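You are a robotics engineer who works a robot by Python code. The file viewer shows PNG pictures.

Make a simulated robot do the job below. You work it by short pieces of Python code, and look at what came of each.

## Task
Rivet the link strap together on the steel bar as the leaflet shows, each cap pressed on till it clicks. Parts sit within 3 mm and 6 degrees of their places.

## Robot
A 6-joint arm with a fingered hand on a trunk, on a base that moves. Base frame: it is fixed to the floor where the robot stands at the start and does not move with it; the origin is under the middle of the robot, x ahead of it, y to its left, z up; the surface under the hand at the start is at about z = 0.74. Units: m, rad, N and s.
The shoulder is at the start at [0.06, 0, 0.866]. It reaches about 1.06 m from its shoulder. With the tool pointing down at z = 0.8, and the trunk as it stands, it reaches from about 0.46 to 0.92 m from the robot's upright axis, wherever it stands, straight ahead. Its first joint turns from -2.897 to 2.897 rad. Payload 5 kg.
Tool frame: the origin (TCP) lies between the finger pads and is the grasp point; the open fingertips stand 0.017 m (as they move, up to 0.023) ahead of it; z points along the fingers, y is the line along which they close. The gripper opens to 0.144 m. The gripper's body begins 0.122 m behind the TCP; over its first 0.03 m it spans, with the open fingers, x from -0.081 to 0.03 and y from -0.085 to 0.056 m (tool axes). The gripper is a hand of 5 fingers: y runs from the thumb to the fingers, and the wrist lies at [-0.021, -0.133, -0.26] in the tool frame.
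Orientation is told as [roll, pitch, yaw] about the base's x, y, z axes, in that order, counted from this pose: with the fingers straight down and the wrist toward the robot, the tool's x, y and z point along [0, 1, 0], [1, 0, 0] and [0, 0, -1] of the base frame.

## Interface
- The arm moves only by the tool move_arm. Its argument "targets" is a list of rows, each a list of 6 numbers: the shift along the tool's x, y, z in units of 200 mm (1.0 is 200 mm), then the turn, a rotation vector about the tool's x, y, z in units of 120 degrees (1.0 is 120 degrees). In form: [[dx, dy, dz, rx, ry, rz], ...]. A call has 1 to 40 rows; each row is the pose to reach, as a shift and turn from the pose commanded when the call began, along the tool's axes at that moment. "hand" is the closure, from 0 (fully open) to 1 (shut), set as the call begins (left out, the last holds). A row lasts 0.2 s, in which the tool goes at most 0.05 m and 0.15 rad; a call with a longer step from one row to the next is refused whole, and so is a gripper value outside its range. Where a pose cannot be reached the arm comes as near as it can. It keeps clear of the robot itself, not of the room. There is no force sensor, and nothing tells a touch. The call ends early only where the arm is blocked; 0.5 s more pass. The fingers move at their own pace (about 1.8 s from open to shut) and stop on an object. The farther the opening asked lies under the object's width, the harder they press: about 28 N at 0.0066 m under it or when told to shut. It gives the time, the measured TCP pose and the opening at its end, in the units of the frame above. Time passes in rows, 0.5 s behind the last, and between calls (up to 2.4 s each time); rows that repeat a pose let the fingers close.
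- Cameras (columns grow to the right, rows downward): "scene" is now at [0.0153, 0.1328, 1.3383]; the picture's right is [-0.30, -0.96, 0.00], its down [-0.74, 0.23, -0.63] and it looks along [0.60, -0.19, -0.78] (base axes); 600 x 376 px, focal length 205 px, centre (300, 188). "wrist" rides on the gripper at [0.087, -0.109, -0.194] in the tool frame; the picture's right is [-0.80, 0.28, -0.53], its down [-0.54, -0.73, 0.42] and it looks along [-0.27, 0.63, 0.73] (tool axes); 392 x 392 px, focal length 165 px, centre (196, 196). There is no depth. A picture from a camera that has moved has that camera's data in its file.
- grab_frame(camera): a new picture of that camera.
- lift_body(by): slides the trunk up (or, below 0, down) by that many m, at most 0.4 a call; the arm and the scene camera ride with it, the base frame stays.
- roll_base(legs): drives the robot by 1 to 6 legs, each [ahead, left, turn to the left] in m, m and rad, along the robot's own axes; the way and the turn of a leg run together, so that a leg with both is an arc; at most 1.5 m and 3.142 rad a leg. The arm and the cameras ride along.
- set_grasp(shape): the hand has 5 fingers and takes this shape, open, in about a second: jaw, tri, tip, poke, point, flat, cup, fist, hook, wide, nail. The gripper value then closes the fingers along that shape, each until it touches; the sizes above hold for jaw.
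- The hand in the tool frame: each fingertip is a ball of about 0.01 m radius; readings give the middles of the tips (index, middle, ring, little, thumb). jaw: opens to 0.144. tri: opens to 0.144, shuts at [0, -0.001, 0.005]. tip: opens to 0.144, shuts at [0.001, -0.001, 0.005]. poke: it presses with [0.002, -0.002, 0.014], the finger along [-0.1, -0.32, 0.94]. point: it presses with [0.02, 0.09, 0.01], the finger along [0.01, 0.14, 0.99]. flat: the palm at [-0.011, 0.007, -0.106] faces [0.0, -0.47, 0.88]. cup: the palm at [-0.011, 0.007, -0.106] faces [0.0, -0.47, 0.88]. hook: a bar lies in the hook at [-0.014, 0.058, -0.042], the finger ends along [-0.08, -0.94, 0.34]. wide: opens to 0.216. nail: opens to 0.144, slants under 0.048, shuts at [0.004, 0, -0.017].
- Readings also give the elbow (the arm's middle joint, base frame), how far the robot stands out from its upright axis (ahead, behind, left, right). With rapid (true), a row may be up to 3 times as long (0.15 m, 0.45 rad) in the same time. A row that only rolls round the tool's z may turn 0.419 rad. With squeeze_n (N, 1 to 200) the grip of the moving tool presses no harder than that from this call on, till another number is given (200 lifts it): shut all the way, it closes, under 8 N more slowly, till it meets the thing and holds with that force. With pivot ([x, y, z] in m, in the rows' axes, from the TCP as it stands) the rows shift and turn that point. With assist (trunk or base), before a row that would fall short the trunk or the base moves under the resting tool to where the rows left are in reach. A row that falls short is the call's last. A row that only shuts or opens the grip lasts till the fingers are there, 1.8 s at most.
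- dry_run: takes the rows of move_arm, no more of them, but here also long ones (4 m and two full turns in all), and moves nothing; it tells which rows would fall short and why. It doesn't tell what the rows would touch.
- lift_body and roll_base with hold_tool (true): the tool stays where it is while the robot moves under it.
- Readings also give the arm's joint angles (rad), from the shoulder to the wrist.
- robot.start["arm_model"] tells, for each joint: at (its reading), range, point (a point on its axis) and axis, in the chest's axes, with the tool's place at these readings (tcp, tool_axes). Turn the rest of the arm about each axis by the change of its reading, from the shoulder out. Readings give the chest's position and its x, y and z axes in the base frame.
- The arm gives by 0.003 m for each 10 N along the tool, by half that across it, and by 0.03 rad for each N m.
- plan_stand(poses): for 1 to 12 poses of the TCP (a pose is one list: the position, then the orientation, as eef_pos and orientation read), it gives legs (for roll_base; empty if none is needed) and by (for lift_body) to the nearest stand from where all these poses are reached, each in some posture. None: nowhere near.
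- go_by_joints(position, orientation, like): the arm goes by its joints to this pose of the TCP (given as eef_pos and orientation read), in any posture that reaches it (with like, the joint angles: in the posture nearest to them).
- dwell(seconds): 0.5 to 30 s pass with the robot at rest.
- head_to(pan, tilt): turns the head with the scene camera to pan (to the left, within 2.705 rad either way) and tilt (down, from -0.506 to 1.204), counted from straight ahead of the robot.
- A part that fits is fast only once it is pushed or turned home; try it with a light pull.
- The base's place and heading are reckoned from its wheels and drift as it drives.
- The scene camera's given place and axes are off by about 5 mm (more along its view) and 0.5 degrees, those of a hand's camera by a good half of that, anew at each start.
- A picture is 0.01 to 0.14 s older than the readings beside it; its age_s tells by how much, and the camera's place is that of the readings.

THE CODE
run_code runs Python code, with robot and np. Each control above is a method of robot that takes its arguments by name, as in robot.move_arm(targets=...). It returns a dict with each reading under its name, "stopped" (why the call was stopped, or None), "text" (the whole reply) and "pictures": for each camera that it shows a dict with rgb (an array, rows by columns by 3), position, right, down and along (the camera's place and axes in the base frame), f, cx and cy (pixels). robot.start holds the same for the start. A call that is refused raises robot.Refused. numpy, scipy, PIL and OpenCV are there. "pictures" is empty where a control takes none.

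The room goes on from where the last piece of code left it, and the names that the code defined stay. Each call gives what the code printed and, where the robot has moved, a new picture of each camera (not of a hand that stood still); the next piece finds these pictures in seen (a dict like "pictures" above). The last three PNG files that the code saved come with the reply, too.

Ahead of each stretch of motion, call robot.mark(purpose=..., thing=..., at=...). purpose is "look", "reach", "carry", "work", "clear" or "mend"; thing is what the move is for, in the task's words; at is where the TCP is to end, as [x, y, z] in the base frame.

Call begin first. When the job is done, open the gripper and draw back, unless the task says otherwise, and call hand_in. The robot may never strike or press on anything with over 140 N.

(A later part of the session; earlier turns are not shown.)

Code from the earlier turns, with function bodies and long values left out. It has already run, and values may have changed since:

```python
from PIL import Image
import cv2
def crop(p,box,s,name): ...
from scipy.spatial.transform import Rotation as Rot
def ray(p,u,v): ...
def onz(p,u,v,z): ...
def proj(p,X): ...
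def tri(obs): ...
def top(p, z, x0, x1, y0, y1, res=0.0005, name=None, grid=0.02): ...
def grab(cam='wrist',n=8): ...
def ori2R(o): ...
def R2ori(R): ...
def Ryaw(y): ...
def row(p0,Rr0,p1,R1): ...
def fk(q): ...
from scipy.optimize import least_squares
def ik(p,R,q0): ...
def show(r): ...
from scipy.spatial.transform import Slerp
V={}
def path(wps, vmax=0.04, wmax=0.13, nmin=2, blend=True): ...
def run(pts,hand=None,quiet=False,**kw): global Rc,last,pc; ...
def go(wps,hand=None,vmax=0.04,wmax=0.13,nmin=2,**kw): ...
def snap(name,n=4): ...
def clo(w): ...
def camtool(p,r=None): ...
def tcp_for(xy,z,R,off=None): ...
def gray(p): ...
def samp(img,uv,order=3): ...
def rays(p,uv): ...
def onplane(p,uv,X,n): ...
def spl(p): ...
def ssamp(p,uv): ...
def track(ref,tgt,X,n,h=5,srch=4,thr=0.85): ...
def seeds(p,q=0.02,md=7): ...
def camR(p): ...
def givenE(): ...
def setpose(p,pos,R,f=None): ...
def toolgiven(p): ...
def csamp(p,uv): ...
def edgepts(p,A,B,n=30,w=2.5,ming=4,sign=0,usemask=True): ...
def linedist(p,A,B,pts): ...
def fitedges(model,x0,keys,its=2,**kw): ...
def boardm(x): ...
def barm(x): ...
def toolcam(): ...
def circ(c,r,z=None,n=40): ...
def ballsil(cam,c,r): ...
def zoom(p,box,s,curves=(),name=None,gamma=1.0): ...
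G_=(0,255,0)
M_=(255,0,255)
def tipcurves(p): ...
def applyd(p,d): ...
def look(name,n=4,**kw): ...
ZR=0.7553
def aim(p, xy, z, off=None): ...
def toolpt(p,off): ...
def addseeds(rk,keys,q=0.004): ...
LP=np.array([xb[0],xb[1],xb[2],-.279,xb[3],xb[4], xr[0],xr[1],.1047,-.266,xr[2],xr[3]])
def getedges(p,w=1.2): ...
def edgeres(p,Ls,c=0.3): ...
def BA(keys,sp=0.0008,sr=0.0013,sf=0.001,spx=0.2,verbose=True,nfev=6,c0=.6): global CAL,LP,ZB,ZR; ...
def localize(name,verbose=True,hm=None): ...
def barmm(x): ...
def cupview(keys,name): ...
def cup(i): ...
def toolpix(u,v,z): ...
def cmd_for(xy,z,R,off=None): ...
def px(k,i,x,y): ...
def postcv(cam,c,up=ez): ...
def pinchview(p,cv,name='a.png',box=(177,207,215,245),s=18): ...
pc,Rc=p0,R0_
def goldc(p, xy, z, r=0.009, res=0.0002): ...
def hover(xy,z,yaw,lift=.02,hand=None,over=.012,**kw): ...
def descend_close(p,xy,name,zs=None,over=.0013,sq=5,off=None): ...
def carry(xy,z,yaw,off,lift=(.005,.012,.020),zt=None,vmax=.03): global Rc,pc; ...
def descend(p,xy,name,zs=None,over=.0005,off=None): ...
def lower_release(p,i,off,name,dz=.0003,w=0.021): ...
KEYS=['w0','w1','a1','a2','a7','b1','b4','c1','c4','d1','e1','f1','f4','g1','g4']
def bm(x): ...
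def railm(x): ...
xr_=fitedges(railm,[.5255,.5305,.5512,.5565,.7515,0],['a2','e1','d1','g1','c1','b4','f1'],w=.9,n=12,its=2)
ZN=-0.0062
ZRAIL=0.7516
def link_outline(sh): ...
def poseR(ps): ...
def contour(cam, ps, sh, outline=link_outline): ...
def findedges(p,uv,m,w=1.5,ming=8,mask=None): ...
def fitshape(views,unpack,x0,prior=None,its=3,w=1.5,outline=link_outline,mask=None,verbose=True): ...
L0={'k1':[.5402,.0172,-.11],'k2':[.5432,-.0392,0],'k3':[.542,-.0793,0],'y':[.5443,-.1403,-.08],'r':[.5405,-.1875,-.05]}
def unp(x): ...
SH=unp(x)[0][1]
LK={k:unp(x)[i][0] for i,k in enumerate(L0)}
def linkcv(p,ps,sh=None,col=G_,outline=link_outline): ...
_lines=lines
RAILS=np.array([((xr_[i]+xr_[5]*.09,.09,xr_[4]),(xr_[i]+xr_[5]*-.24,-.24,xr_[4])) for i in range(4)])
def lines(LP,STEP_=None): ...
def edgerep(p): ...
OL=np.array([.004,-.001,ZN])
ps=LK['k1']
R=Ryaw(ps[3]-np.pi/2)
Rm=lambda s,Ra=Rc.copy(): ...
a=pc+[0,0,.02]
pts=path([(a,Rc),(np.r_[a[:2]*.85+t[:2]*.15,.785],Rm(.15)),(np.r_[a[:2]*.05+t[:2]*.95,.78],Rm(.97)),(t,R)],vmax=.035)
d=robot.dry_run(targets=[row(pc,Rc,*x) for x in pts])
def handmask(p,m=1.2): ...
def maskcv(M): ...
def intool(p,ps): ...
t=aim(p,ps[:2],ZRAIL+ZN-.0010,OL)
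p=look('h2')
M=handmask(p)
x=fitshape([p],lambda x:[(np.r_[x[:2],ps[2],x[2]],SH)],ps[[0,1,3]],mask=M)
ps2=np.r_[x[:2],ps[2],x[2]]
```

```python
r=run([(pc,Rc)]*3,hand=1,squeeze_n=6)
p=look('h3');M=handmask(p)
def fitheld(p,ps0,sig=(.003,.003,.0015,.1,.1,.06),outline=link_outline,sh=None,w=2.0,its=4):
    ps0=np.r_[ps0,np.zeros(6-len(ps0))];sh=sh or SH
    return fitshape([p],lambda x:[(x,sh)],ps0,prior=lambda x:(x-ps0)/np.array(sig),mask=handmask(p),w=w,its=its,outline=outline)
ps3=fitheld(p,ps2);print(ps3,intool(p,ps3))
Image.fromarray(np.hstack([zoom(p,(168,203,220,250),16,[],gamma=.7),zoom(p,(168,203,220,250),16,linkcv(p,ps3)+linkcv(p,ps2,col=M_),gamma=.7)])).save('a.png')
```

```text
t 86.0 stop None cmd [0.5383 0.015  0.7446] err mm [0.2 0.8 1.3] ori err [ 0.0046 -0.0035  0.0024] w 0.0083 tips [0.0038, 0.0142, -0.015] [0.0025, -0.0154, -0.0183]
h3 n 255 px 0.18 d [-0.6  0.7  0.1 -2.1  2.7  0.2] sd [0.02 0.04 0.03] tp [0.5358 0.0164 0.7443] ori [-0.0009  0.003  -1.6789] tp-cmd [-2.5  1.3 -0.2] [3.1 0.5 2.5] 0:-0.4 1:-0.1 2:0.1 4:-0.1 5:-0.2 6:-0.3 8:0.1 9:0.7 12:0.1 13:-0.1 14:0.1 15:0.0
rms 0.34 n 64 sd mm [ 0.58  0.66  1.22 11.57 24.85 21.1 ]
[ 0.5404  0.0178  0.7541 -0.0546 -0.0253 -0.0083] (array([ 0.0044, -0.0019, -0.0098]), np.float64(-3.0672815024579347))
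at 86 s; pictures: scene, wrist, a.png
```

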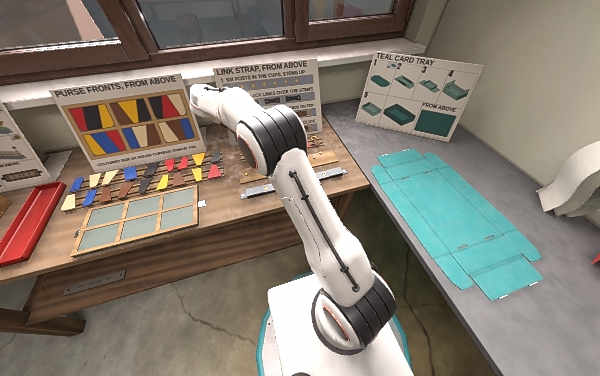

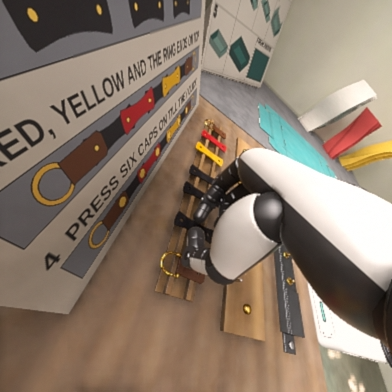

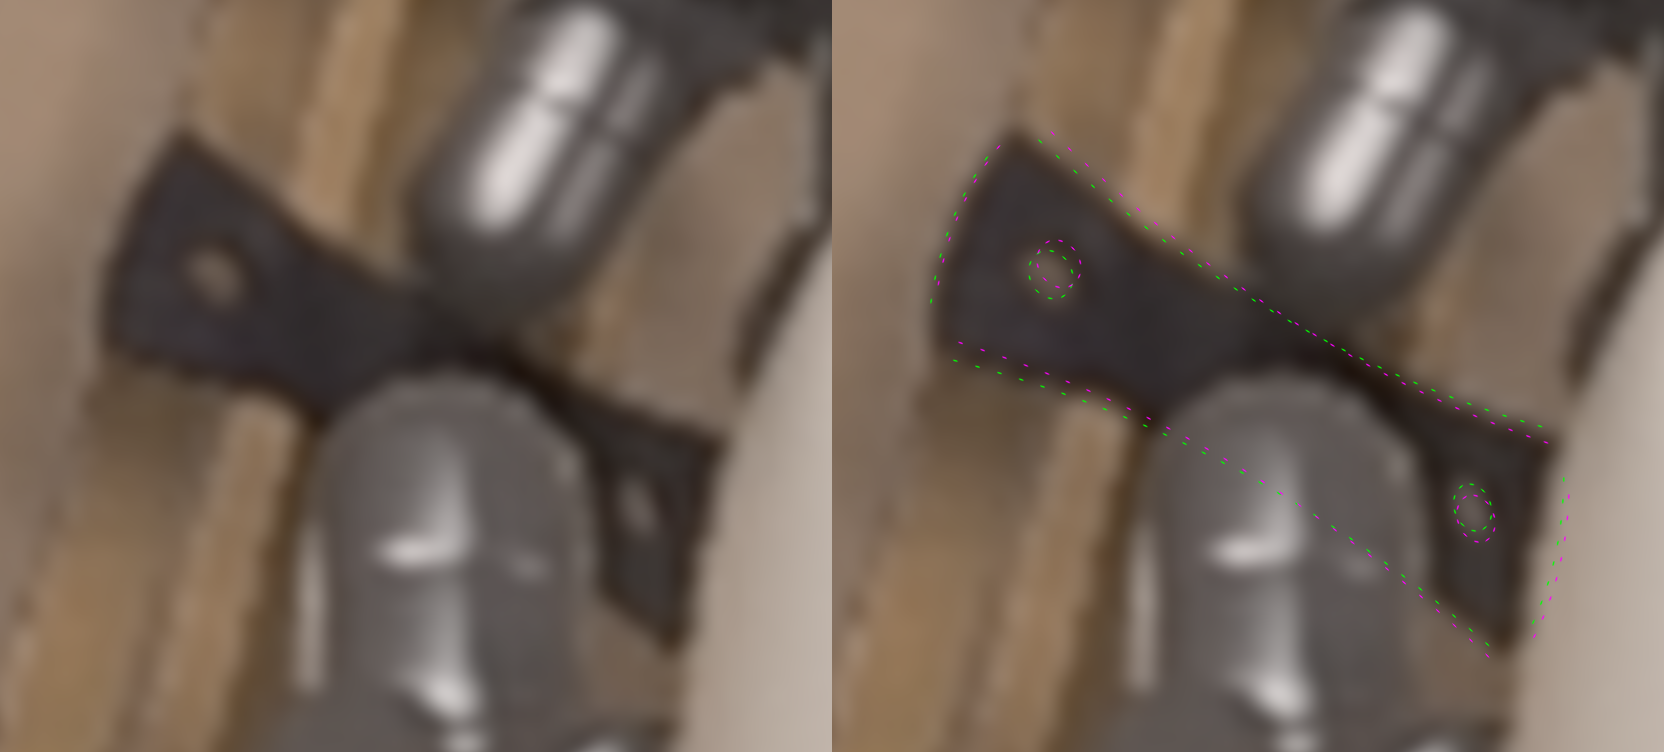

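```python
def relpose(p,ps): return p['tR'].T@(ps[:3]-p['tp']),p['tR'].T@poseR(ps)
def abspose(p,rel):
    c=p['tp']+p['tR']@rel[0];e=Rot.from_matrix(p['tR']@rel[1]).as_euler('xyz');return np.r_[c,e[2],e[0],e[1]]
POST={1:np.array([.3405,.0334]),2:np.array([.3410,-.0117]),3:np.array([.3413,-.0564]),4:np.array([.3410,-.1010]),5:np.array([.3413,-.1463]),6:np.array([.3413,-.1913])}
def target(i):
    a,b=POST[i],POST[i+1];d=a-b;return (a+b)/2,np.arctan2(d[1],d[0])
def holes(ps): R=poseR(ps);return ps[:3]+R[:,0]*.0225,ps[:3]-R[:,0]*.0225
def carry_link(rel,c,head,ztop,lift=(.005,.013,.022),zt=.782):
    global pc,Rc
    yaw=head-np.pi/2+np.arctan2(rel[1][1,0],rel[1][0,0]);R=Ryaw(yaw);t=np.r_[c,ztop]-R@rel[0]
    pts=[(pc+[0,0,dz],Rc) for dz in lift]
    Rm=lambda s,Ra=Rc.copy():Slerp([0,1],Rot.from_matrix(np.array([Ra,R])))(s).as_matrix()
    p0,R0_=pc.copy(),Rc.copy();pc=pts[-1][0]
    pts+=path([(np.r_[(pc[:2]*.85+t[:2]*.15),zt],Rm(.12)),(np.r_[pc[:2]*.04+t[:2]*.96,zt-.008],Rm(.98)),(t,R)],vmax=.03,wmax=.12);pc,Rc=p0,R0_
    d=robot.dry_run(targets=[row(pc,Rc,*x) for x in pts]);assert 'every row' in d['text'],d['text']
    return run(pts)
def stemcv(p,i,ztip=None):
    ztip=ztip or ZR+.0072;return [(proj(p,np.array([np.r_[POST[i],ZR],np.r_[POST[i],ztip]])),M_)]
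def linkview(p,ps,idx,name='a.png',box=(163,200,223,252),s=14,outline=link_outline,sh=None,gamma=.7):
    cv=linkcv(p,ps,sh,outline=outline)+sum([stemcv(p,i) for i in idx],[])
    Image.fromarray(np.hstack([zoom(p,box,s,[],gamma=gamma),zoom(p,box,s,cv,gamma=gamma)])).save(name)
def report(p,ps,i):
    h=holes(ps);print('link',ps,'in tool',intool(p,ps));print('hole-stem mm',np.round((h[0]-np.r_[POST[i],ZR])*1e3,2),np.round((h[1]-np.r_[POST[i+1],ZR])*1e3,2))
rel=relpose(p,ps3);c,head=target(1)
robot.mark(purpose='carry',thing='first black link',at=[0.342,0.007,0.752])
carry_link(rel,c+[0,.001],head,ZR+.0140)
p=look('h4',n=8);ps4=fitheld(p,abspose(p,rel));report(p,ps4,1);linkview(p,ps4,(1,2))
```

```text
t 90.3 stop None cmd [0.3425 0.0073 0.7609] err mm [-3.  -3.3  1.5] ori err [ 0.0019 -0.0031  0.0045] w 0.008 tips [0.0038, 0.0142, -0.015] [0.0025, -0.0154, -0.0183]
h4 n 438 px 0.07 d [-1.   0.5 -1.4 -0.2  1.6 -1.4] sd [0.07 0.05 0.11] tp [0.3404 0.0059 0.762 ] ori [ 0.0007 -0.0008 -0.0395] tp-cmd [-2.1 -1.4  1.1] [ 0.7 -0.9  2.9] 0:0.1 1:-0.2 2:0.1 4:0.2 5:-0.0 6:0.1 7:0.0 8:-0.1 9:-0.1 10:-0.1 11:-0.0 12:0.1 14:0.2
rms 0.4 n 62 sd mm [ 0.71  0.55  1.24 11.37 26.02 20.67]
link [ 0.3382  0.0107  0.7724  1.6084 -0.0245 -0.0165] in tool (array([ 0.0047, -0.0024, -0.0104]), np.float64(-4.420377768236027))
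hole-stem mm [-3.19 -0.18 16.11] [-1.99 -0.04 15.37]
at 90 s; pictures: scene, wrist, a.png
```

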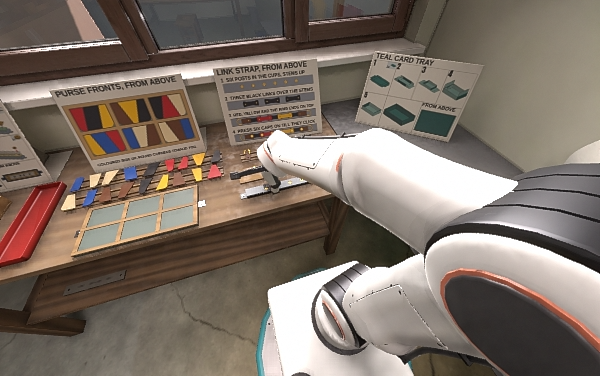

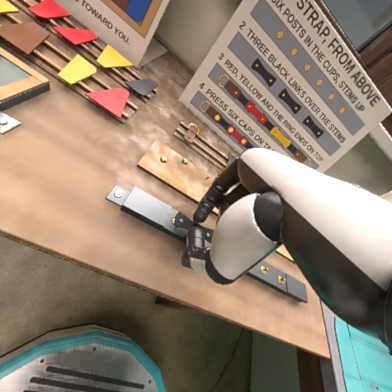

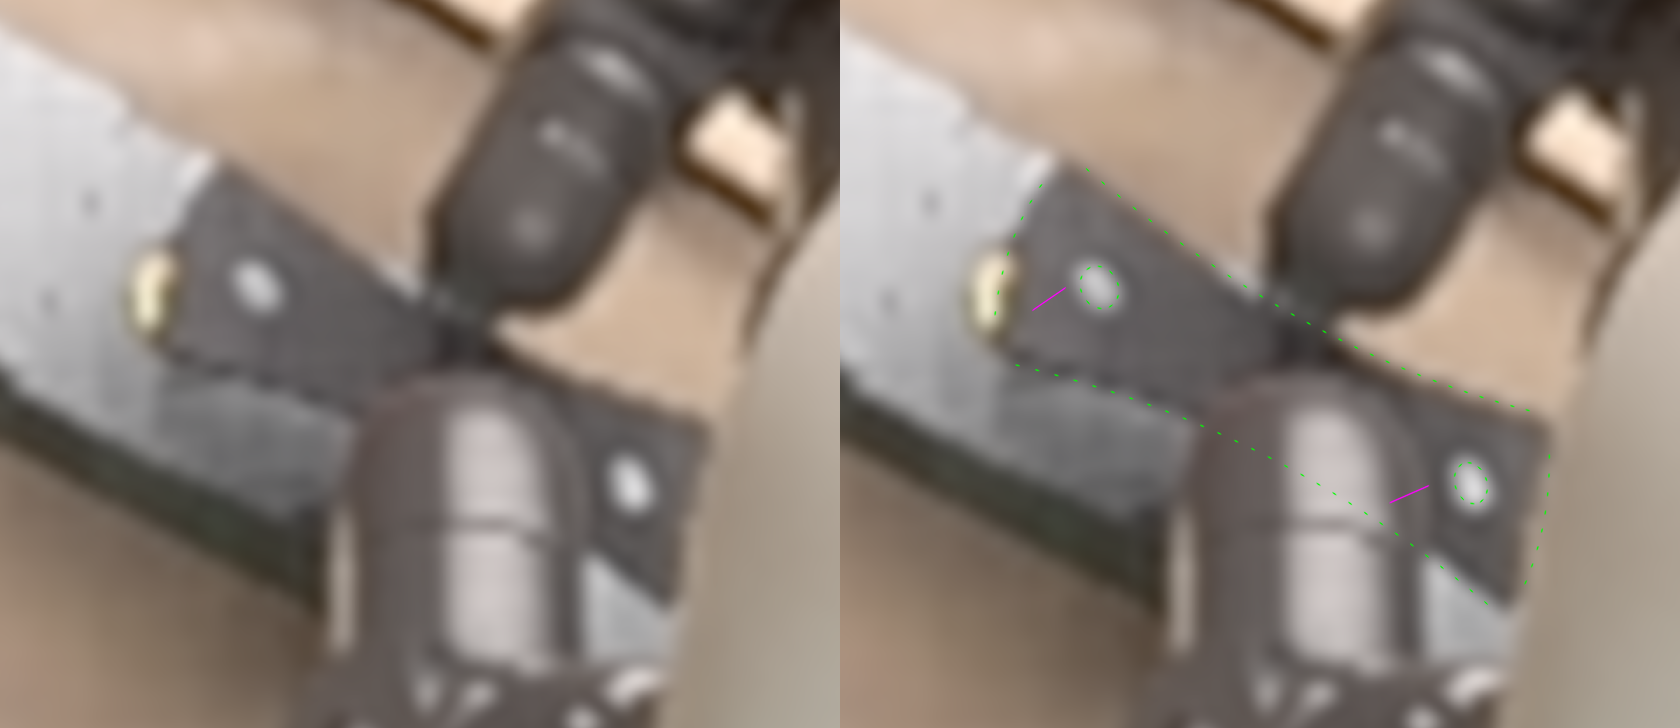

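```python
TH=0.0025
def holepix(p,uv,r=2.6):
    uv=np.array(uv,float);g=np.arange(-r-.9,r+.91,.15);G=np.stack(np.meshgrid(g,g),-1);rr=np.hypot(G[...,0],G[...,1])
    for it in range(5):
        c=csamp(p,uv+G);bg=np.median(c[(rr>r-.2)&(rr<r+.6)],axis=0);d=c-bg
        dirv=d[rr<1.0].mean(0);con=np.linalg.norm(dirv);w=d@dirv/con**2
        w=np.clip(w-.25,0,None)*(rr<r);uv=uv+(G*w[...,None]).sum((0,1))/w.sum()
    return uv,con
def holemid(ps): R=poseR(ps);return [h-R[:,2]*TH/2 for h in holes(ps)]
def fitholes(p,ps0,uvs=None,sz=.0002,spitch=.015):
    ps0=np.r_[ps0,np.zeros(6-len(ps0))]
    if uvs is None:
        hp=[holepix(p,proj(p,h)) for h in holemid(ps0)];uvs=[h[0] for h in hp];print('holes px',[np.round(u,2) for u in uvs],'contrast',[round(h[1]) for h in hp])
    def f(x): return np.r_[np.concatenate([(proj(p,h)-u)/.08 for h,u in zip(holemid(x),uvs)]),(x-ps0)/[.005,.005,sz,.2,.001,spitch]]
    return least_squares(f,ps0,x_scale=1e-3).x
p=V['h4'];ps0=abspose(p,(np.array([.0047,-.002,-.0103]),rel[1]));ps0[5]=0
ps4=fitholes(p,ps0);report(p,ps4,1);rel=relpose(p,ps4)
def correct(p,ps,c,head,ztop,dpitch=True):
    # command that brings the held part (pose ps in picture p) to centre c, heading head, top at ztop
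    dR=Rot.from_rotvec([0,0,(head-ps[3]+np.pi)%(2*np.pi)-np.pi]).as_matrix()
    tp=np.r_[c,ztop]+dR@(p['tp']-ps[:3]);return p['pc']+(tp-p['tp']),dR@p['Rc']
t,R=correct(p,ps4,c,head,ZR+.0112)
run([(np.r_[t[:2],(t[2]+pc[2])/2],R),(t,R),(t,R)])
p=look('h5',n=8);ps5=fitholes(p,abspose(p,rel));report(p,ps5,1);linkview(p,ps5,(1,2))
```

```text
holes px [array([181.33, 220.38]), array([208.16, 234.67])] contrast [161, 207]
link [ 0.3388  0.0103  0.7723  1.5841 -0.0292  0.0179] in tool (array([ 0.0043, -0.0017, -0.0103]), np.float64(-3.0272381066033573))
hole-stem mm [-1.97 -0.62 15.24] [-1.87 -0.51 16.04]
t 91.1 stop None cmd [0.3444 0.0079 0.7564] err mm [-2.2 -1.   2.6] ori err [ 0.0039 -0.0032  0.0047] w 0.008 tips [0.0037, 0.0149, -0.0156] [0.0033, -0.0161, -0.0183]
h5 n 445 px 0.07 d [-0.5 -0.1  0.3  1.9 -1.   0.1] sd [0.07 0.05 0.1 ] tp [0.3426 0.0072 0.7575] ori [ 0.0033 -0.003  -0.0401] tp-cmd [-1.8 -0.7  1. ] [ 3.1 -3.1  4.6] 0:0.1 1:-0.2 2:0.1 4:0.2 5:0.1 6:0.0 7:0.1 8:-0.0 9:-0.2 10:-0.1 11:-0.0 12:0.1 14:0.2
holes px [array([181.17, 219.8 ]), array([208.34, 235.51])] contrast [194, 116]
link [ 0.3407  0.0118  0.7679  1.5186 -0.0315  0.061 ] in tool (array([ 0.0045, -0.002 , -0.0105]), np.float64(0.6868649605495722))
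hole-stem mm [1.4  0.79 9.89] [-1.44  1.04 12.63]
at 94 s; pictures: scene, wrist, a.png
```

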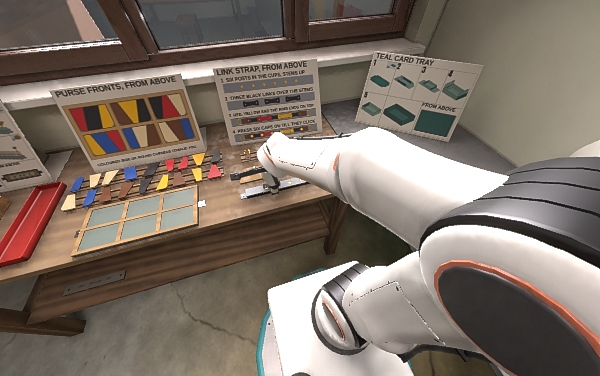

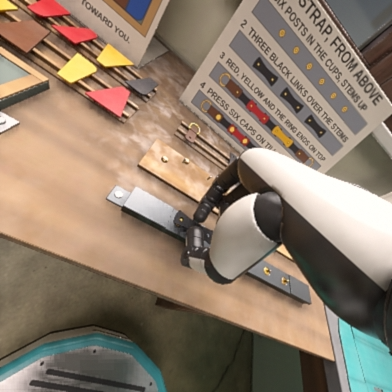

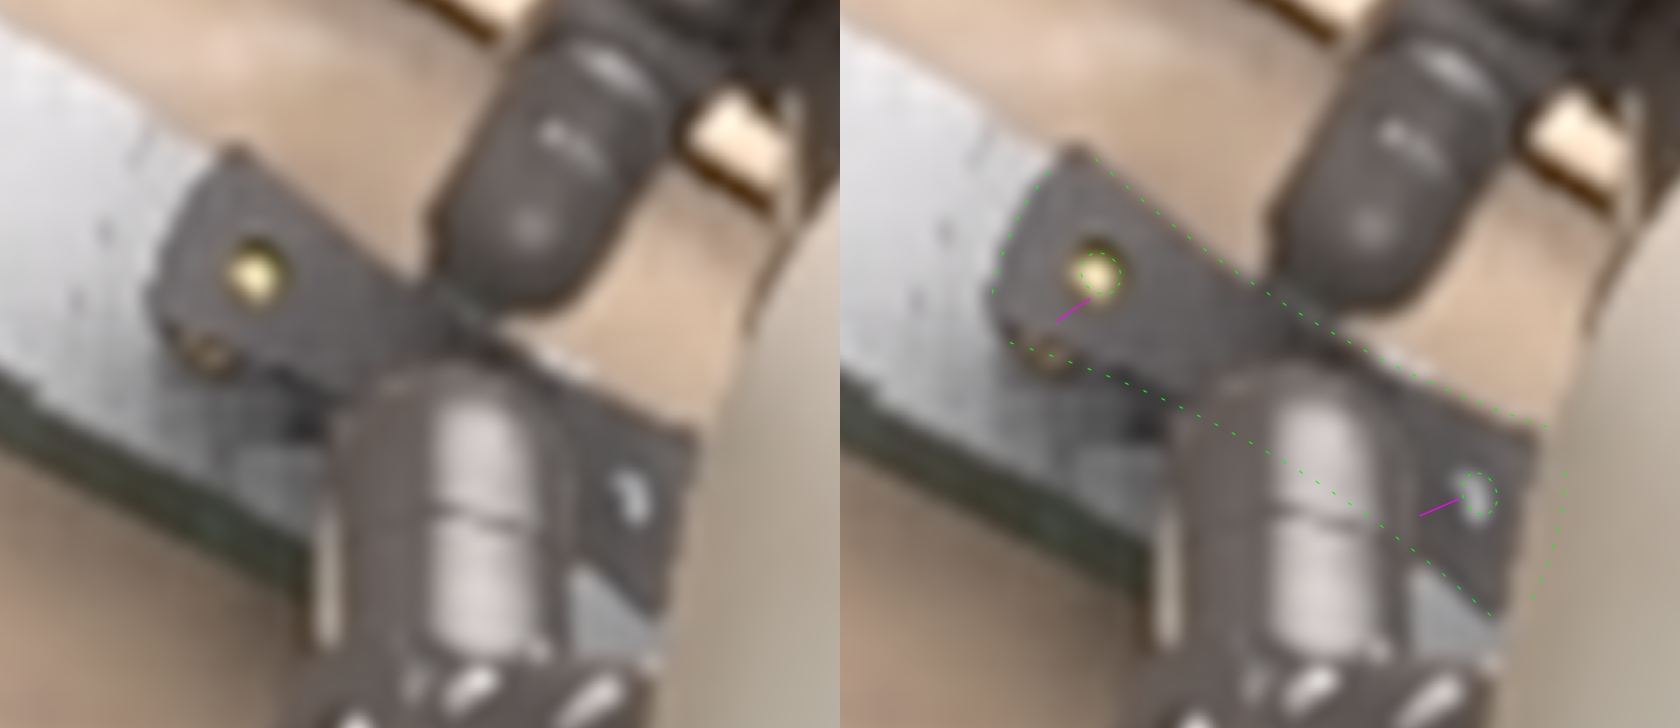

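```python
p=look('h6',n=8)
print(np.abs(gray(V['h6'])/gray(V['h6']).mean()-gray(V['h5'])/gray(V['h5']).mean())[200:250,165:225].max())
SH2=dict(SH,t=.002,w1=.0108,w0=.0071)
for k in('h4','h6'):
    q=V[k];a=fitheld(q,abspose(q,rel),sh=SH2,sig=(.003,.003,.0003,.1,.1,.06));report(q,a,1)
ps6=a
Image.fromarray(np.vstack([np.hstack([zoom(V[k],(168,205,220,248),16,[],gamma=.7) for k in('h4','h6')]),np.hstack([zoom(V['h5'],(168,205,220,248),16,[],gamma=.7),zoom(p,(168,205,220,248),16,linkcv(p,ps6,SH2)+stemcv(p,1)+stemcv(p,2),gamma=.7)])])).save('a.png')
```

```text
h6 n 447 px 0.07 d [-0.5 -0.2  0.2  1.8 -0.9 -0.1] sd [0.07 0.05 0.11] tp [0.3426 0.0072 0.7575] ori [ 0.0032 -0.003  -0.0402] tp-cmd [-1.8 -0.6  1. ] [ 3.1 -3.1  4.5] 0:0.1 1:-0.2 2:0.0 4:0.2 5:0.1 6:0.1 7:0.1 8:-0.0 9:-0.2 10:-0.1 11:-0.0 12:0.1 14:0.2
0.08210093
rms 0.47 n 62 sd mm [ 0.2   0.22  0.3  10.4  26.66 18.47]
link [ 0.3385  0.0105  0.7723  1.613  -0.0162 -0.0251] in tool (array([ 0.0045, -0.0021, -0.0103]), np.float64(-4.683223981966449))
hole-stem mm [-2.94 -0.46 16.2 ] [-1.54 -0.31 15.07]
rms 0.55 n 57 sd mm [ 0.21  0.2   0.3  15.47 21.48 25.74]
link [0.3416 0.0121 0.7678 1.4832 0.0715 0.0515] in tool (array([ 0.0048, -0.0012, -0.0103]), np.float64(2.711271520038645))
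hole-stem mm [3.09 1.06 9.97] [-1.34  1.4  12.28]
at 94 s; pictures: a.png
```

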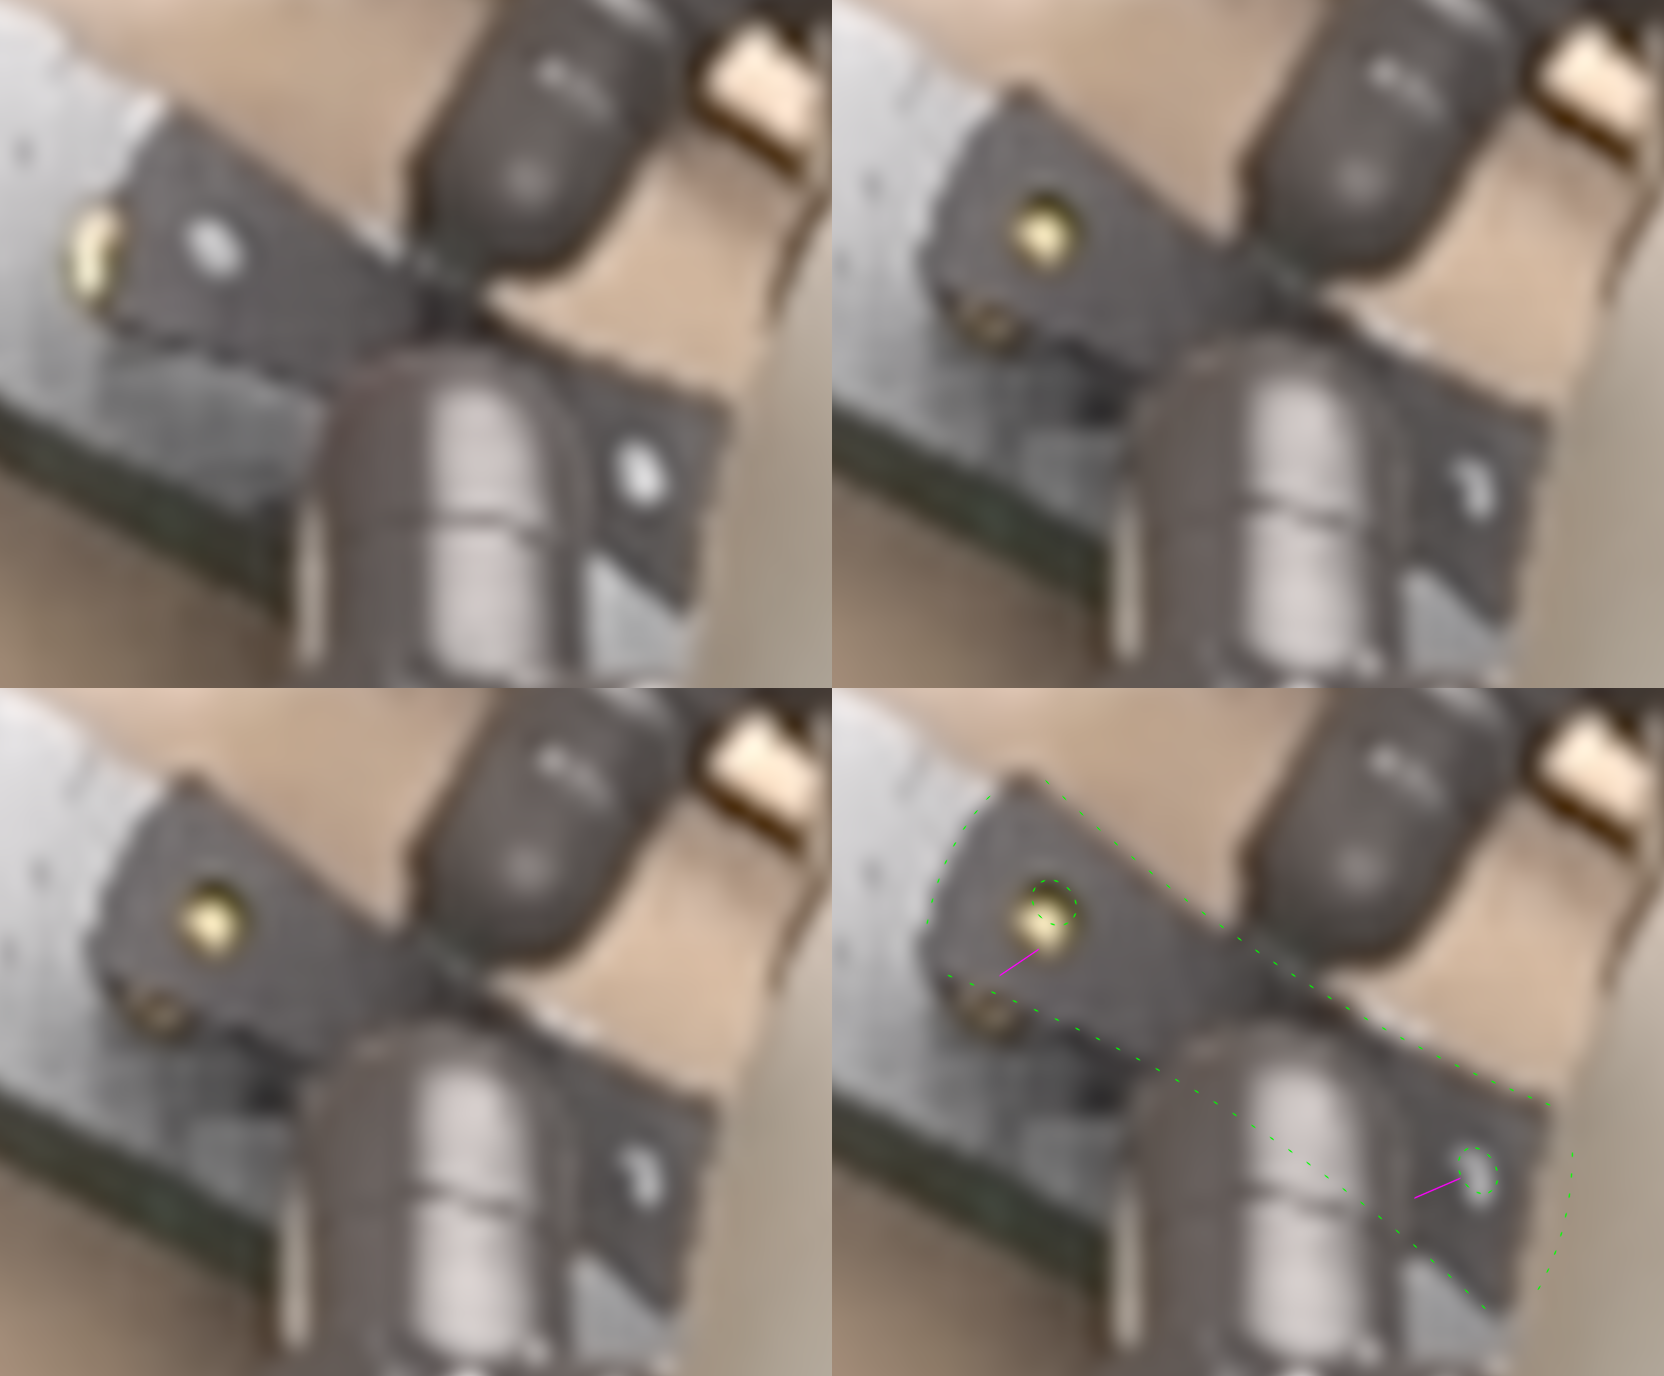

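```python
q=V['h4'];uv4=[np.array([181.33,220.38]),np.array([208.16,234.67])]
ps4=fitholes(q,np.r_[abspose(q,rel)[:5],0],uvs=uv4)
def resid(p,ps,sh):
    uv,m,kind=contour(p,ps,sh);e,ok,gm=findedges(p,uv,m,1.5,mask=handmask(p));d=((e-uv)*m).sum(1);d[~ok]=np.nan;return d,uv,m,gm
d4,_,_,g4_=resid(q,ps4,SH2)
np.set_printoptions(precision=2);print(d4[:29]);print(d4[29:58]);print(d4[58:74]);np.set_printoptions(precision=4)
# differential fit: same edge points, biases taken from h4
def fitdiff(p,ps0,bias,sh,sig=(.003,.003,.0003,.1,.05,.03),extra=None):
    x=ps0.copy();M=handmask(p)
    for it in range(4):
        uv,m,kind=contour(p,x,sh);e,ok,gm=findedges(p,uv+m*np.nan_to_num(bias)[:,None],m,2 if it==0 else 1.2,mask=M);ok&=np.isfinite(bias)&(kind==0)
        def f(x):
            uv,m,_=contour(p,x,sh);d=(((e-uv)*m).sum(1)-bias)[ok]
            return np.r_[np.sign(d)*np.sqrt(np.log1p((d/.2)**2))*np.clip(gm[ok]/30,.3,1),(x-ps0)/np.array(sig),extra(x) if extra else []]
        s=least_squares(f,x,x_scale=1e-3);x=s.x
    print('rms',np.sqrt(np.mean(s.fun**2)).round(2),ok.sum());return x
p=V['h6'];ps0=abspose(p,relpose(q,ps4));ps0[3]-=.09
ps6=fitdiff(p,ps0,d4,SH2);report(p,ps6,1);print([proj(p,h) for h in holemid(ps6)])
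Image.fromarray(np.hstack([zoom(q,(168,205,220,248),16,linkcv(q,ps4,SH2),gamma=.7),zoom(p,(168,205,220,248),16,linkcv(p,ps6,SH2)+stemcv(p,1)+stemcv(p,2),gamma=.7)])).save('a.png')
```

```text
[ nan  nan  nan  nan  nan  nan  nan  nan  nan  nan  nan  nan  nan  nan  nan  nan  nan  nan  0.2  0.2  0.2  0.3  0.2  0.4  0.4  0.5  0.9 -0.9  0.4]
[ nan  nan  nan  nan -0.1 -0.1  0.  -0.2 -0.3 -0.2 -0.2  nan  nan  nan  nan  nan  nan  1.1 -0.7 -0.5 -0.4 -0.2 -0.2 -0.1 -0.1 -0.1 -0.2 -0.2 -0.4]
[ 0.1  0.1 -0.1  0.1 -0.3 -0.6 -0.3 -0.4  nan  nan  nan  nan  nan  nan  nan  nan]
rms 0.8 35
link [0.342  0.0125 0.7678 1.483  0.0646 0.051 ] in tool (array([ 0.0052, -0.0008, -0.0103]), np.float64(2.717581669417641))
hole-stem mm [3.44 1.47 9.99] [-1.    1.81 12.29]
[array([181.3212, 218.4169]), array([207.706 , 235.1069])]
at 94 s; pictures: a.png
```

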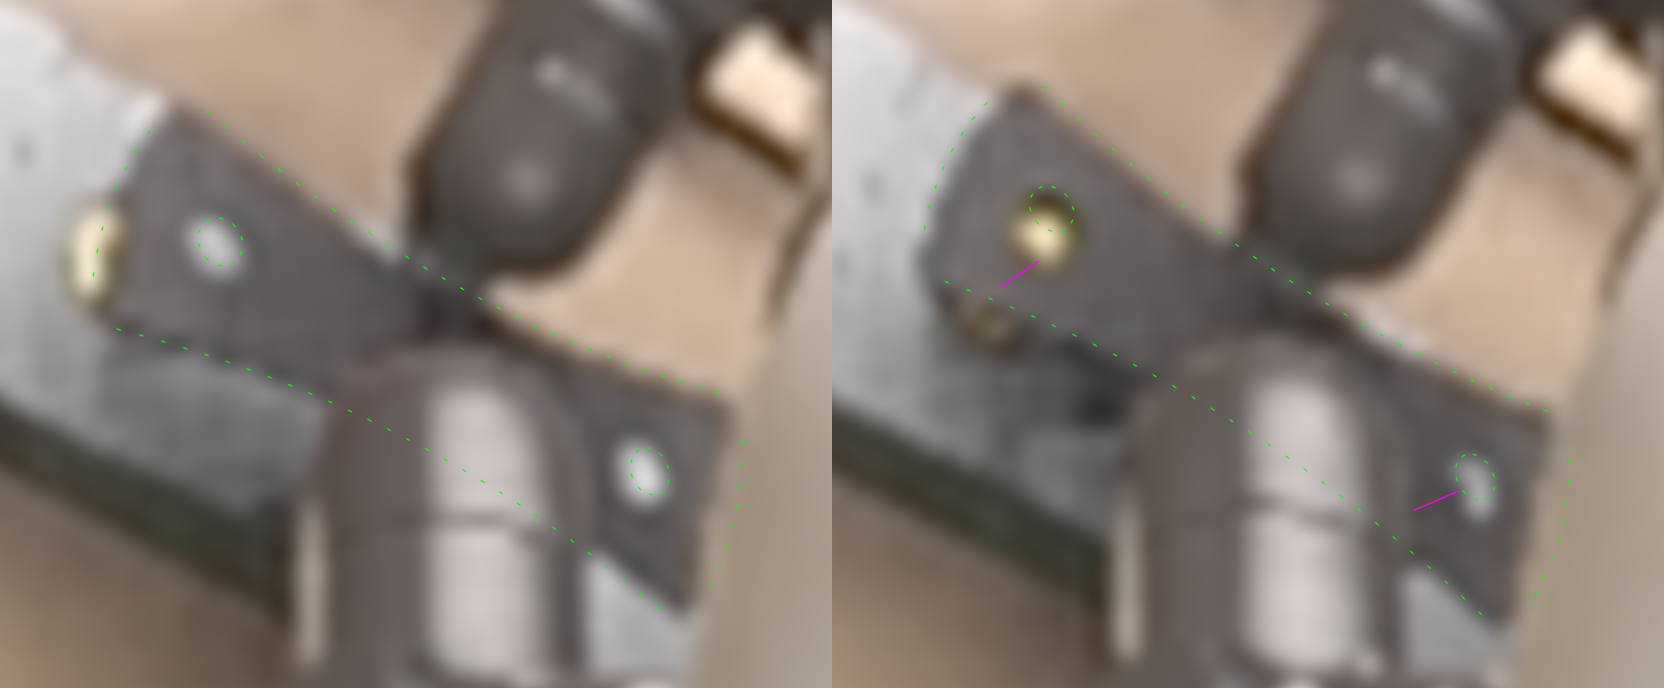

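```python
ps0=abspose(p,relpose(q,ps4));ps6=fitholes(p,ps0,uvs=[np.array([181.35,219.3]),np.array([207.9,235.4])]);report(p,ps6,1)
rel=relpose(p,ps6)
t,R=correct(p,ps6,c,head,ps6[2]);print((t-pc)*1e3,R2ori(R))
run([((t+pc)/2,Slerp([0,1],Rot.from_matrix(np.array([Rc,R])))(.5).as_matrix()),(t,R)])
p=look('h7',n=8);ps7=abspose(p,rel);report(p,ps7,1)
Image.fromarray(np.hstack([zoom(p,(168,205,220,248),16,[],gamma=.7),zoom(p,(168,205,220,248),16,linkcv(p,ps7,SH2)+stemcv(p,1)+stemcv(p,2),gamma=.7)])).save('a.png')
```

```text
link [ 0.3411  0.012   0.7679  1.5125 -0.0315  0.0346] in tool (array([ 0.0048, -0.0017, -0.0104]), np.float64(1.0298411043588491))
hole-stem mm [ 1.88  1.09 10.45] [-1.23  1.29 12.01]
[ 0.0029 -1.0709  0.    ] [0.     0.     0.0247]
t 94.8 stop None cmd [0.3444 0.0068 0.7564] err mm [-1.8 -1.1  1.7] ori err [ 0.001  -0.001   0.0003] w 0.008 tips [0.0041, 0.0139, -0.0144] [0.0033, -0.0161, -0.0183]
h7 n 421 px 0.06 d [ 0.3  0.8  0.7 -0.4  0.8 -0.5] sd [0.07 0.06 0.1 ] tp [0.3432 0.0057 0.7574] ori [-0.0009 -0.0019  0.026 ] tp-cmd [-1.2 -1.1  0.9] [-0.8 -1.9  1.3] 0:0.1 1:-0.2 2:-0.0 4:0.2 5:0.1 6:0.2 7:0.0 8:-0.0 9:-0.2 10:-0.2 11:0.0 12:0.1 14:0.2 15:1.0
link [ 0.3413  0.0104  0.7678  1.5787 -0.0305  0.0387] in tool (array([ 0.0048, -0.0017, -0.0104]), np.float64(1.0298411043588829))
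hole-stem mm [ 0.64 -0.51 10.24] [ 0.5  -0.37 11.98]
at 95 s; pictures: scene, wrist, a.png
```

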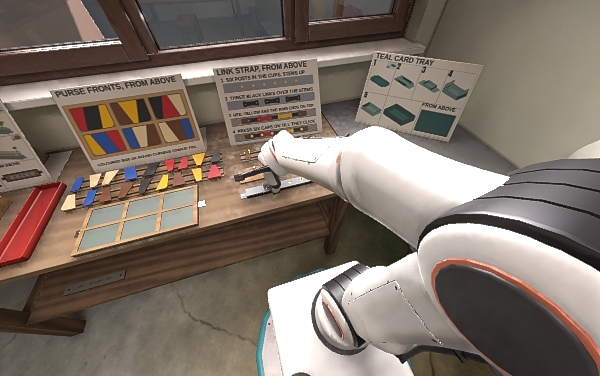

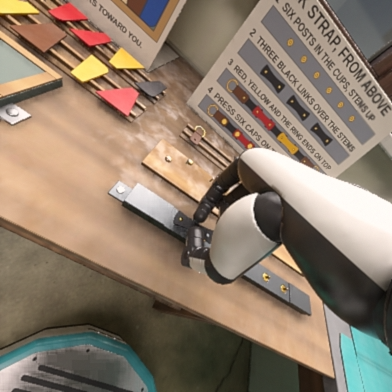

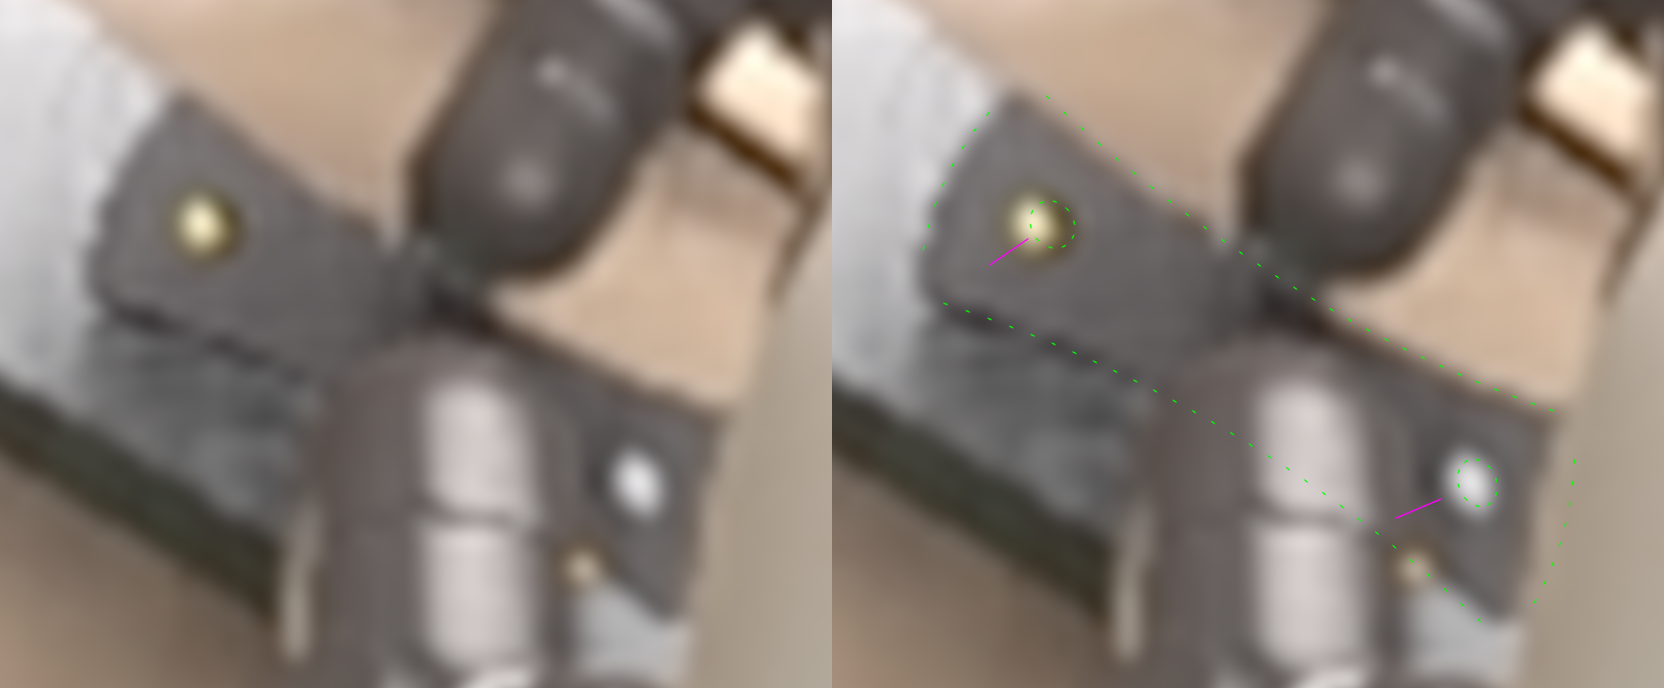

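```python
t=pc+[-.0006,.0004,0]
run([(t+[0,0,-.0008],Rc),(t+[0,0,-.0022],Rc),(t+[0,0,-.004],Rc)])
p=look('h8',n=8);ps8=abspose(p,rel);report(p,ps8,1)
def lview(p,ps,idx,name='a.png',box=(168,205,220,248),s=16,gamma=.7,outline=link_outline,sh=None):
    im=np.hstack([zoom(p,box,s,[],gamma=gamma),zoom(p,box,s,linkcv(p,ps,sh or SH2,outline=outline)+sum([stemcv(p,i) for i in idx],[]),gamma=gamma)])
    if name: Image.fromarray(im).save(name)
    return im
lview(p,ps8,(1,2));
```

```text
t 95.9 stop None cmd [0.3438 0.0072 0.7524] err mm [-2.7 -1.4  0.8] ori err [ 0.002  -0.001  -0.0017] w 0.008 tips [0.0041, 0.0139, -0.0144] [0.0033, -0.0161, -0.0183]
h8 n 420 px 0.07 d [ 0.   0.9 -0.4  1.9 -0.2  0.5] sd [0.07 0.06 0.1 ] tp [0.3425 0.0061 0.7524] ori [ 0.0011 -0.0017  0.0244] tp-cmd [-1.3 -1.2 -0. ] [ 1.1 -1.6 -0.2] 0:0.1 1:-0.3 2:0.2 4:0.3 5:-0.0 6:0.1 7:0.1 8:-0.1 9:-0.2 10:-0.1 11:-0.0 12:0.1 14:0.2
link [ 0.3406  0.0108  0.7628  1.5772 -0.0302  0.0367] in tool (array([ 0.0048, -0.0017, -0.0104]), np.float64(1.0298411043588245))
hole-stem mm [-0.01 -0.14  5.33] [-0.22 -0.01  6.98]
at 96 s; pictures: scene, wrist, a.png
```

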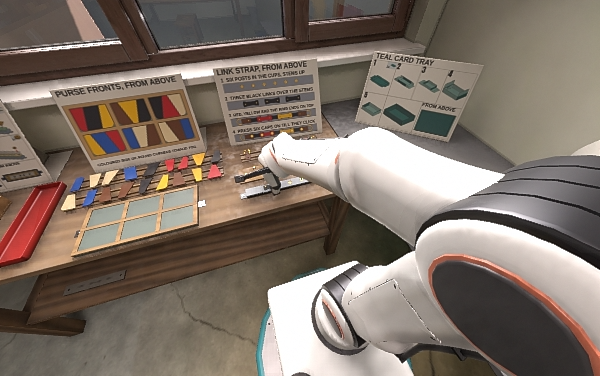

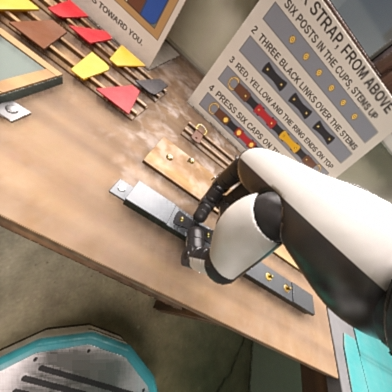

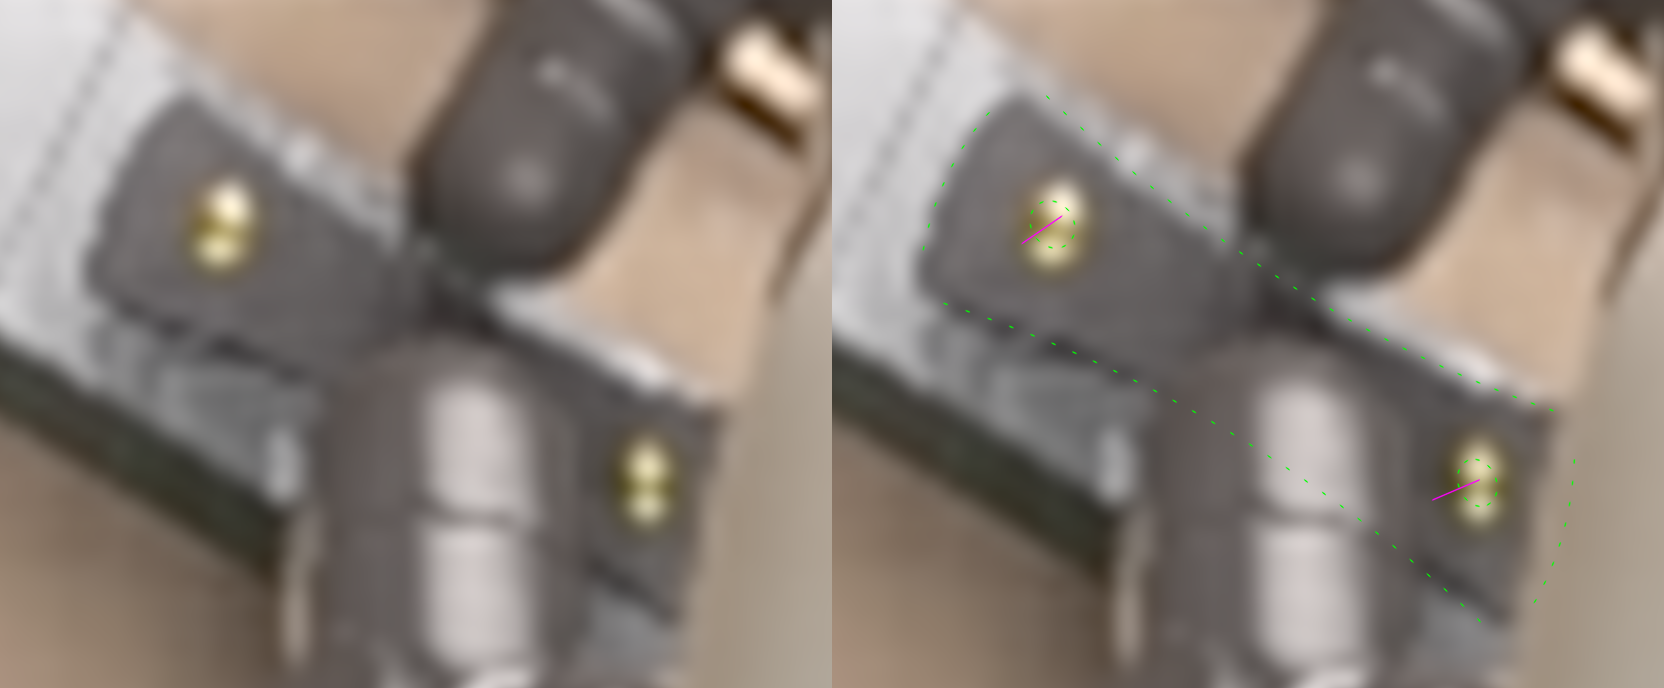

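```python
run([(pc+[0,0,-.0016],Rc)]*2)
robot.mark(purpose='clear',thing='first black link',at=[float(v) for v in pc+[0,0,.02]])
run([(pc,Rc)],hand=clo(.016))
p=look('h9',n=4);ps9=np.r_[c,ZR+TH,head,0,0];lview(p,ps9,(1,2));
```

```text
t 96.7 stop None cmd [0.3438 0.0072 0.7508] err mm [-1.2 -1.2  0.8] ori err [ 0.002  -0.001  -0.0017] w 0.008 tips [0.0041, 0.0139, -0.0144] [0.0033, -0.0161, -0.0183]
t 98.0 stop None cmd [0.3438 0.0072 0.7508] err mm [-1.2 -1.3  0.7] ori err [ 0.002  -0.001  -0.0017] w 0.0159 tips [0.004, 0.0193, -0.0149] [0.0032, -0.02, -0.0192]
h9 n 425 px 0.06 d [-0.1  0.2 -0.6  1.3  1.1 -0.2] sd [0.07 0.06 0.1 ] tp [0.343  0.0065 0.7508] ori [ 0.001  -0.0021  0.0245] tp-cmd [-0.8 -0.8  0. ] [ 1.  -2.1 -0.1] 0:0.1 1:-0.2 2:0.1 4:0.2 5:-0.0 6:0.1 7:0.1 8:0.0 9:-0.2 10:-0.1 11:-0.0 12:0.1 14:0.2
at 98 s; pictures: scene, wrist, a.png
```

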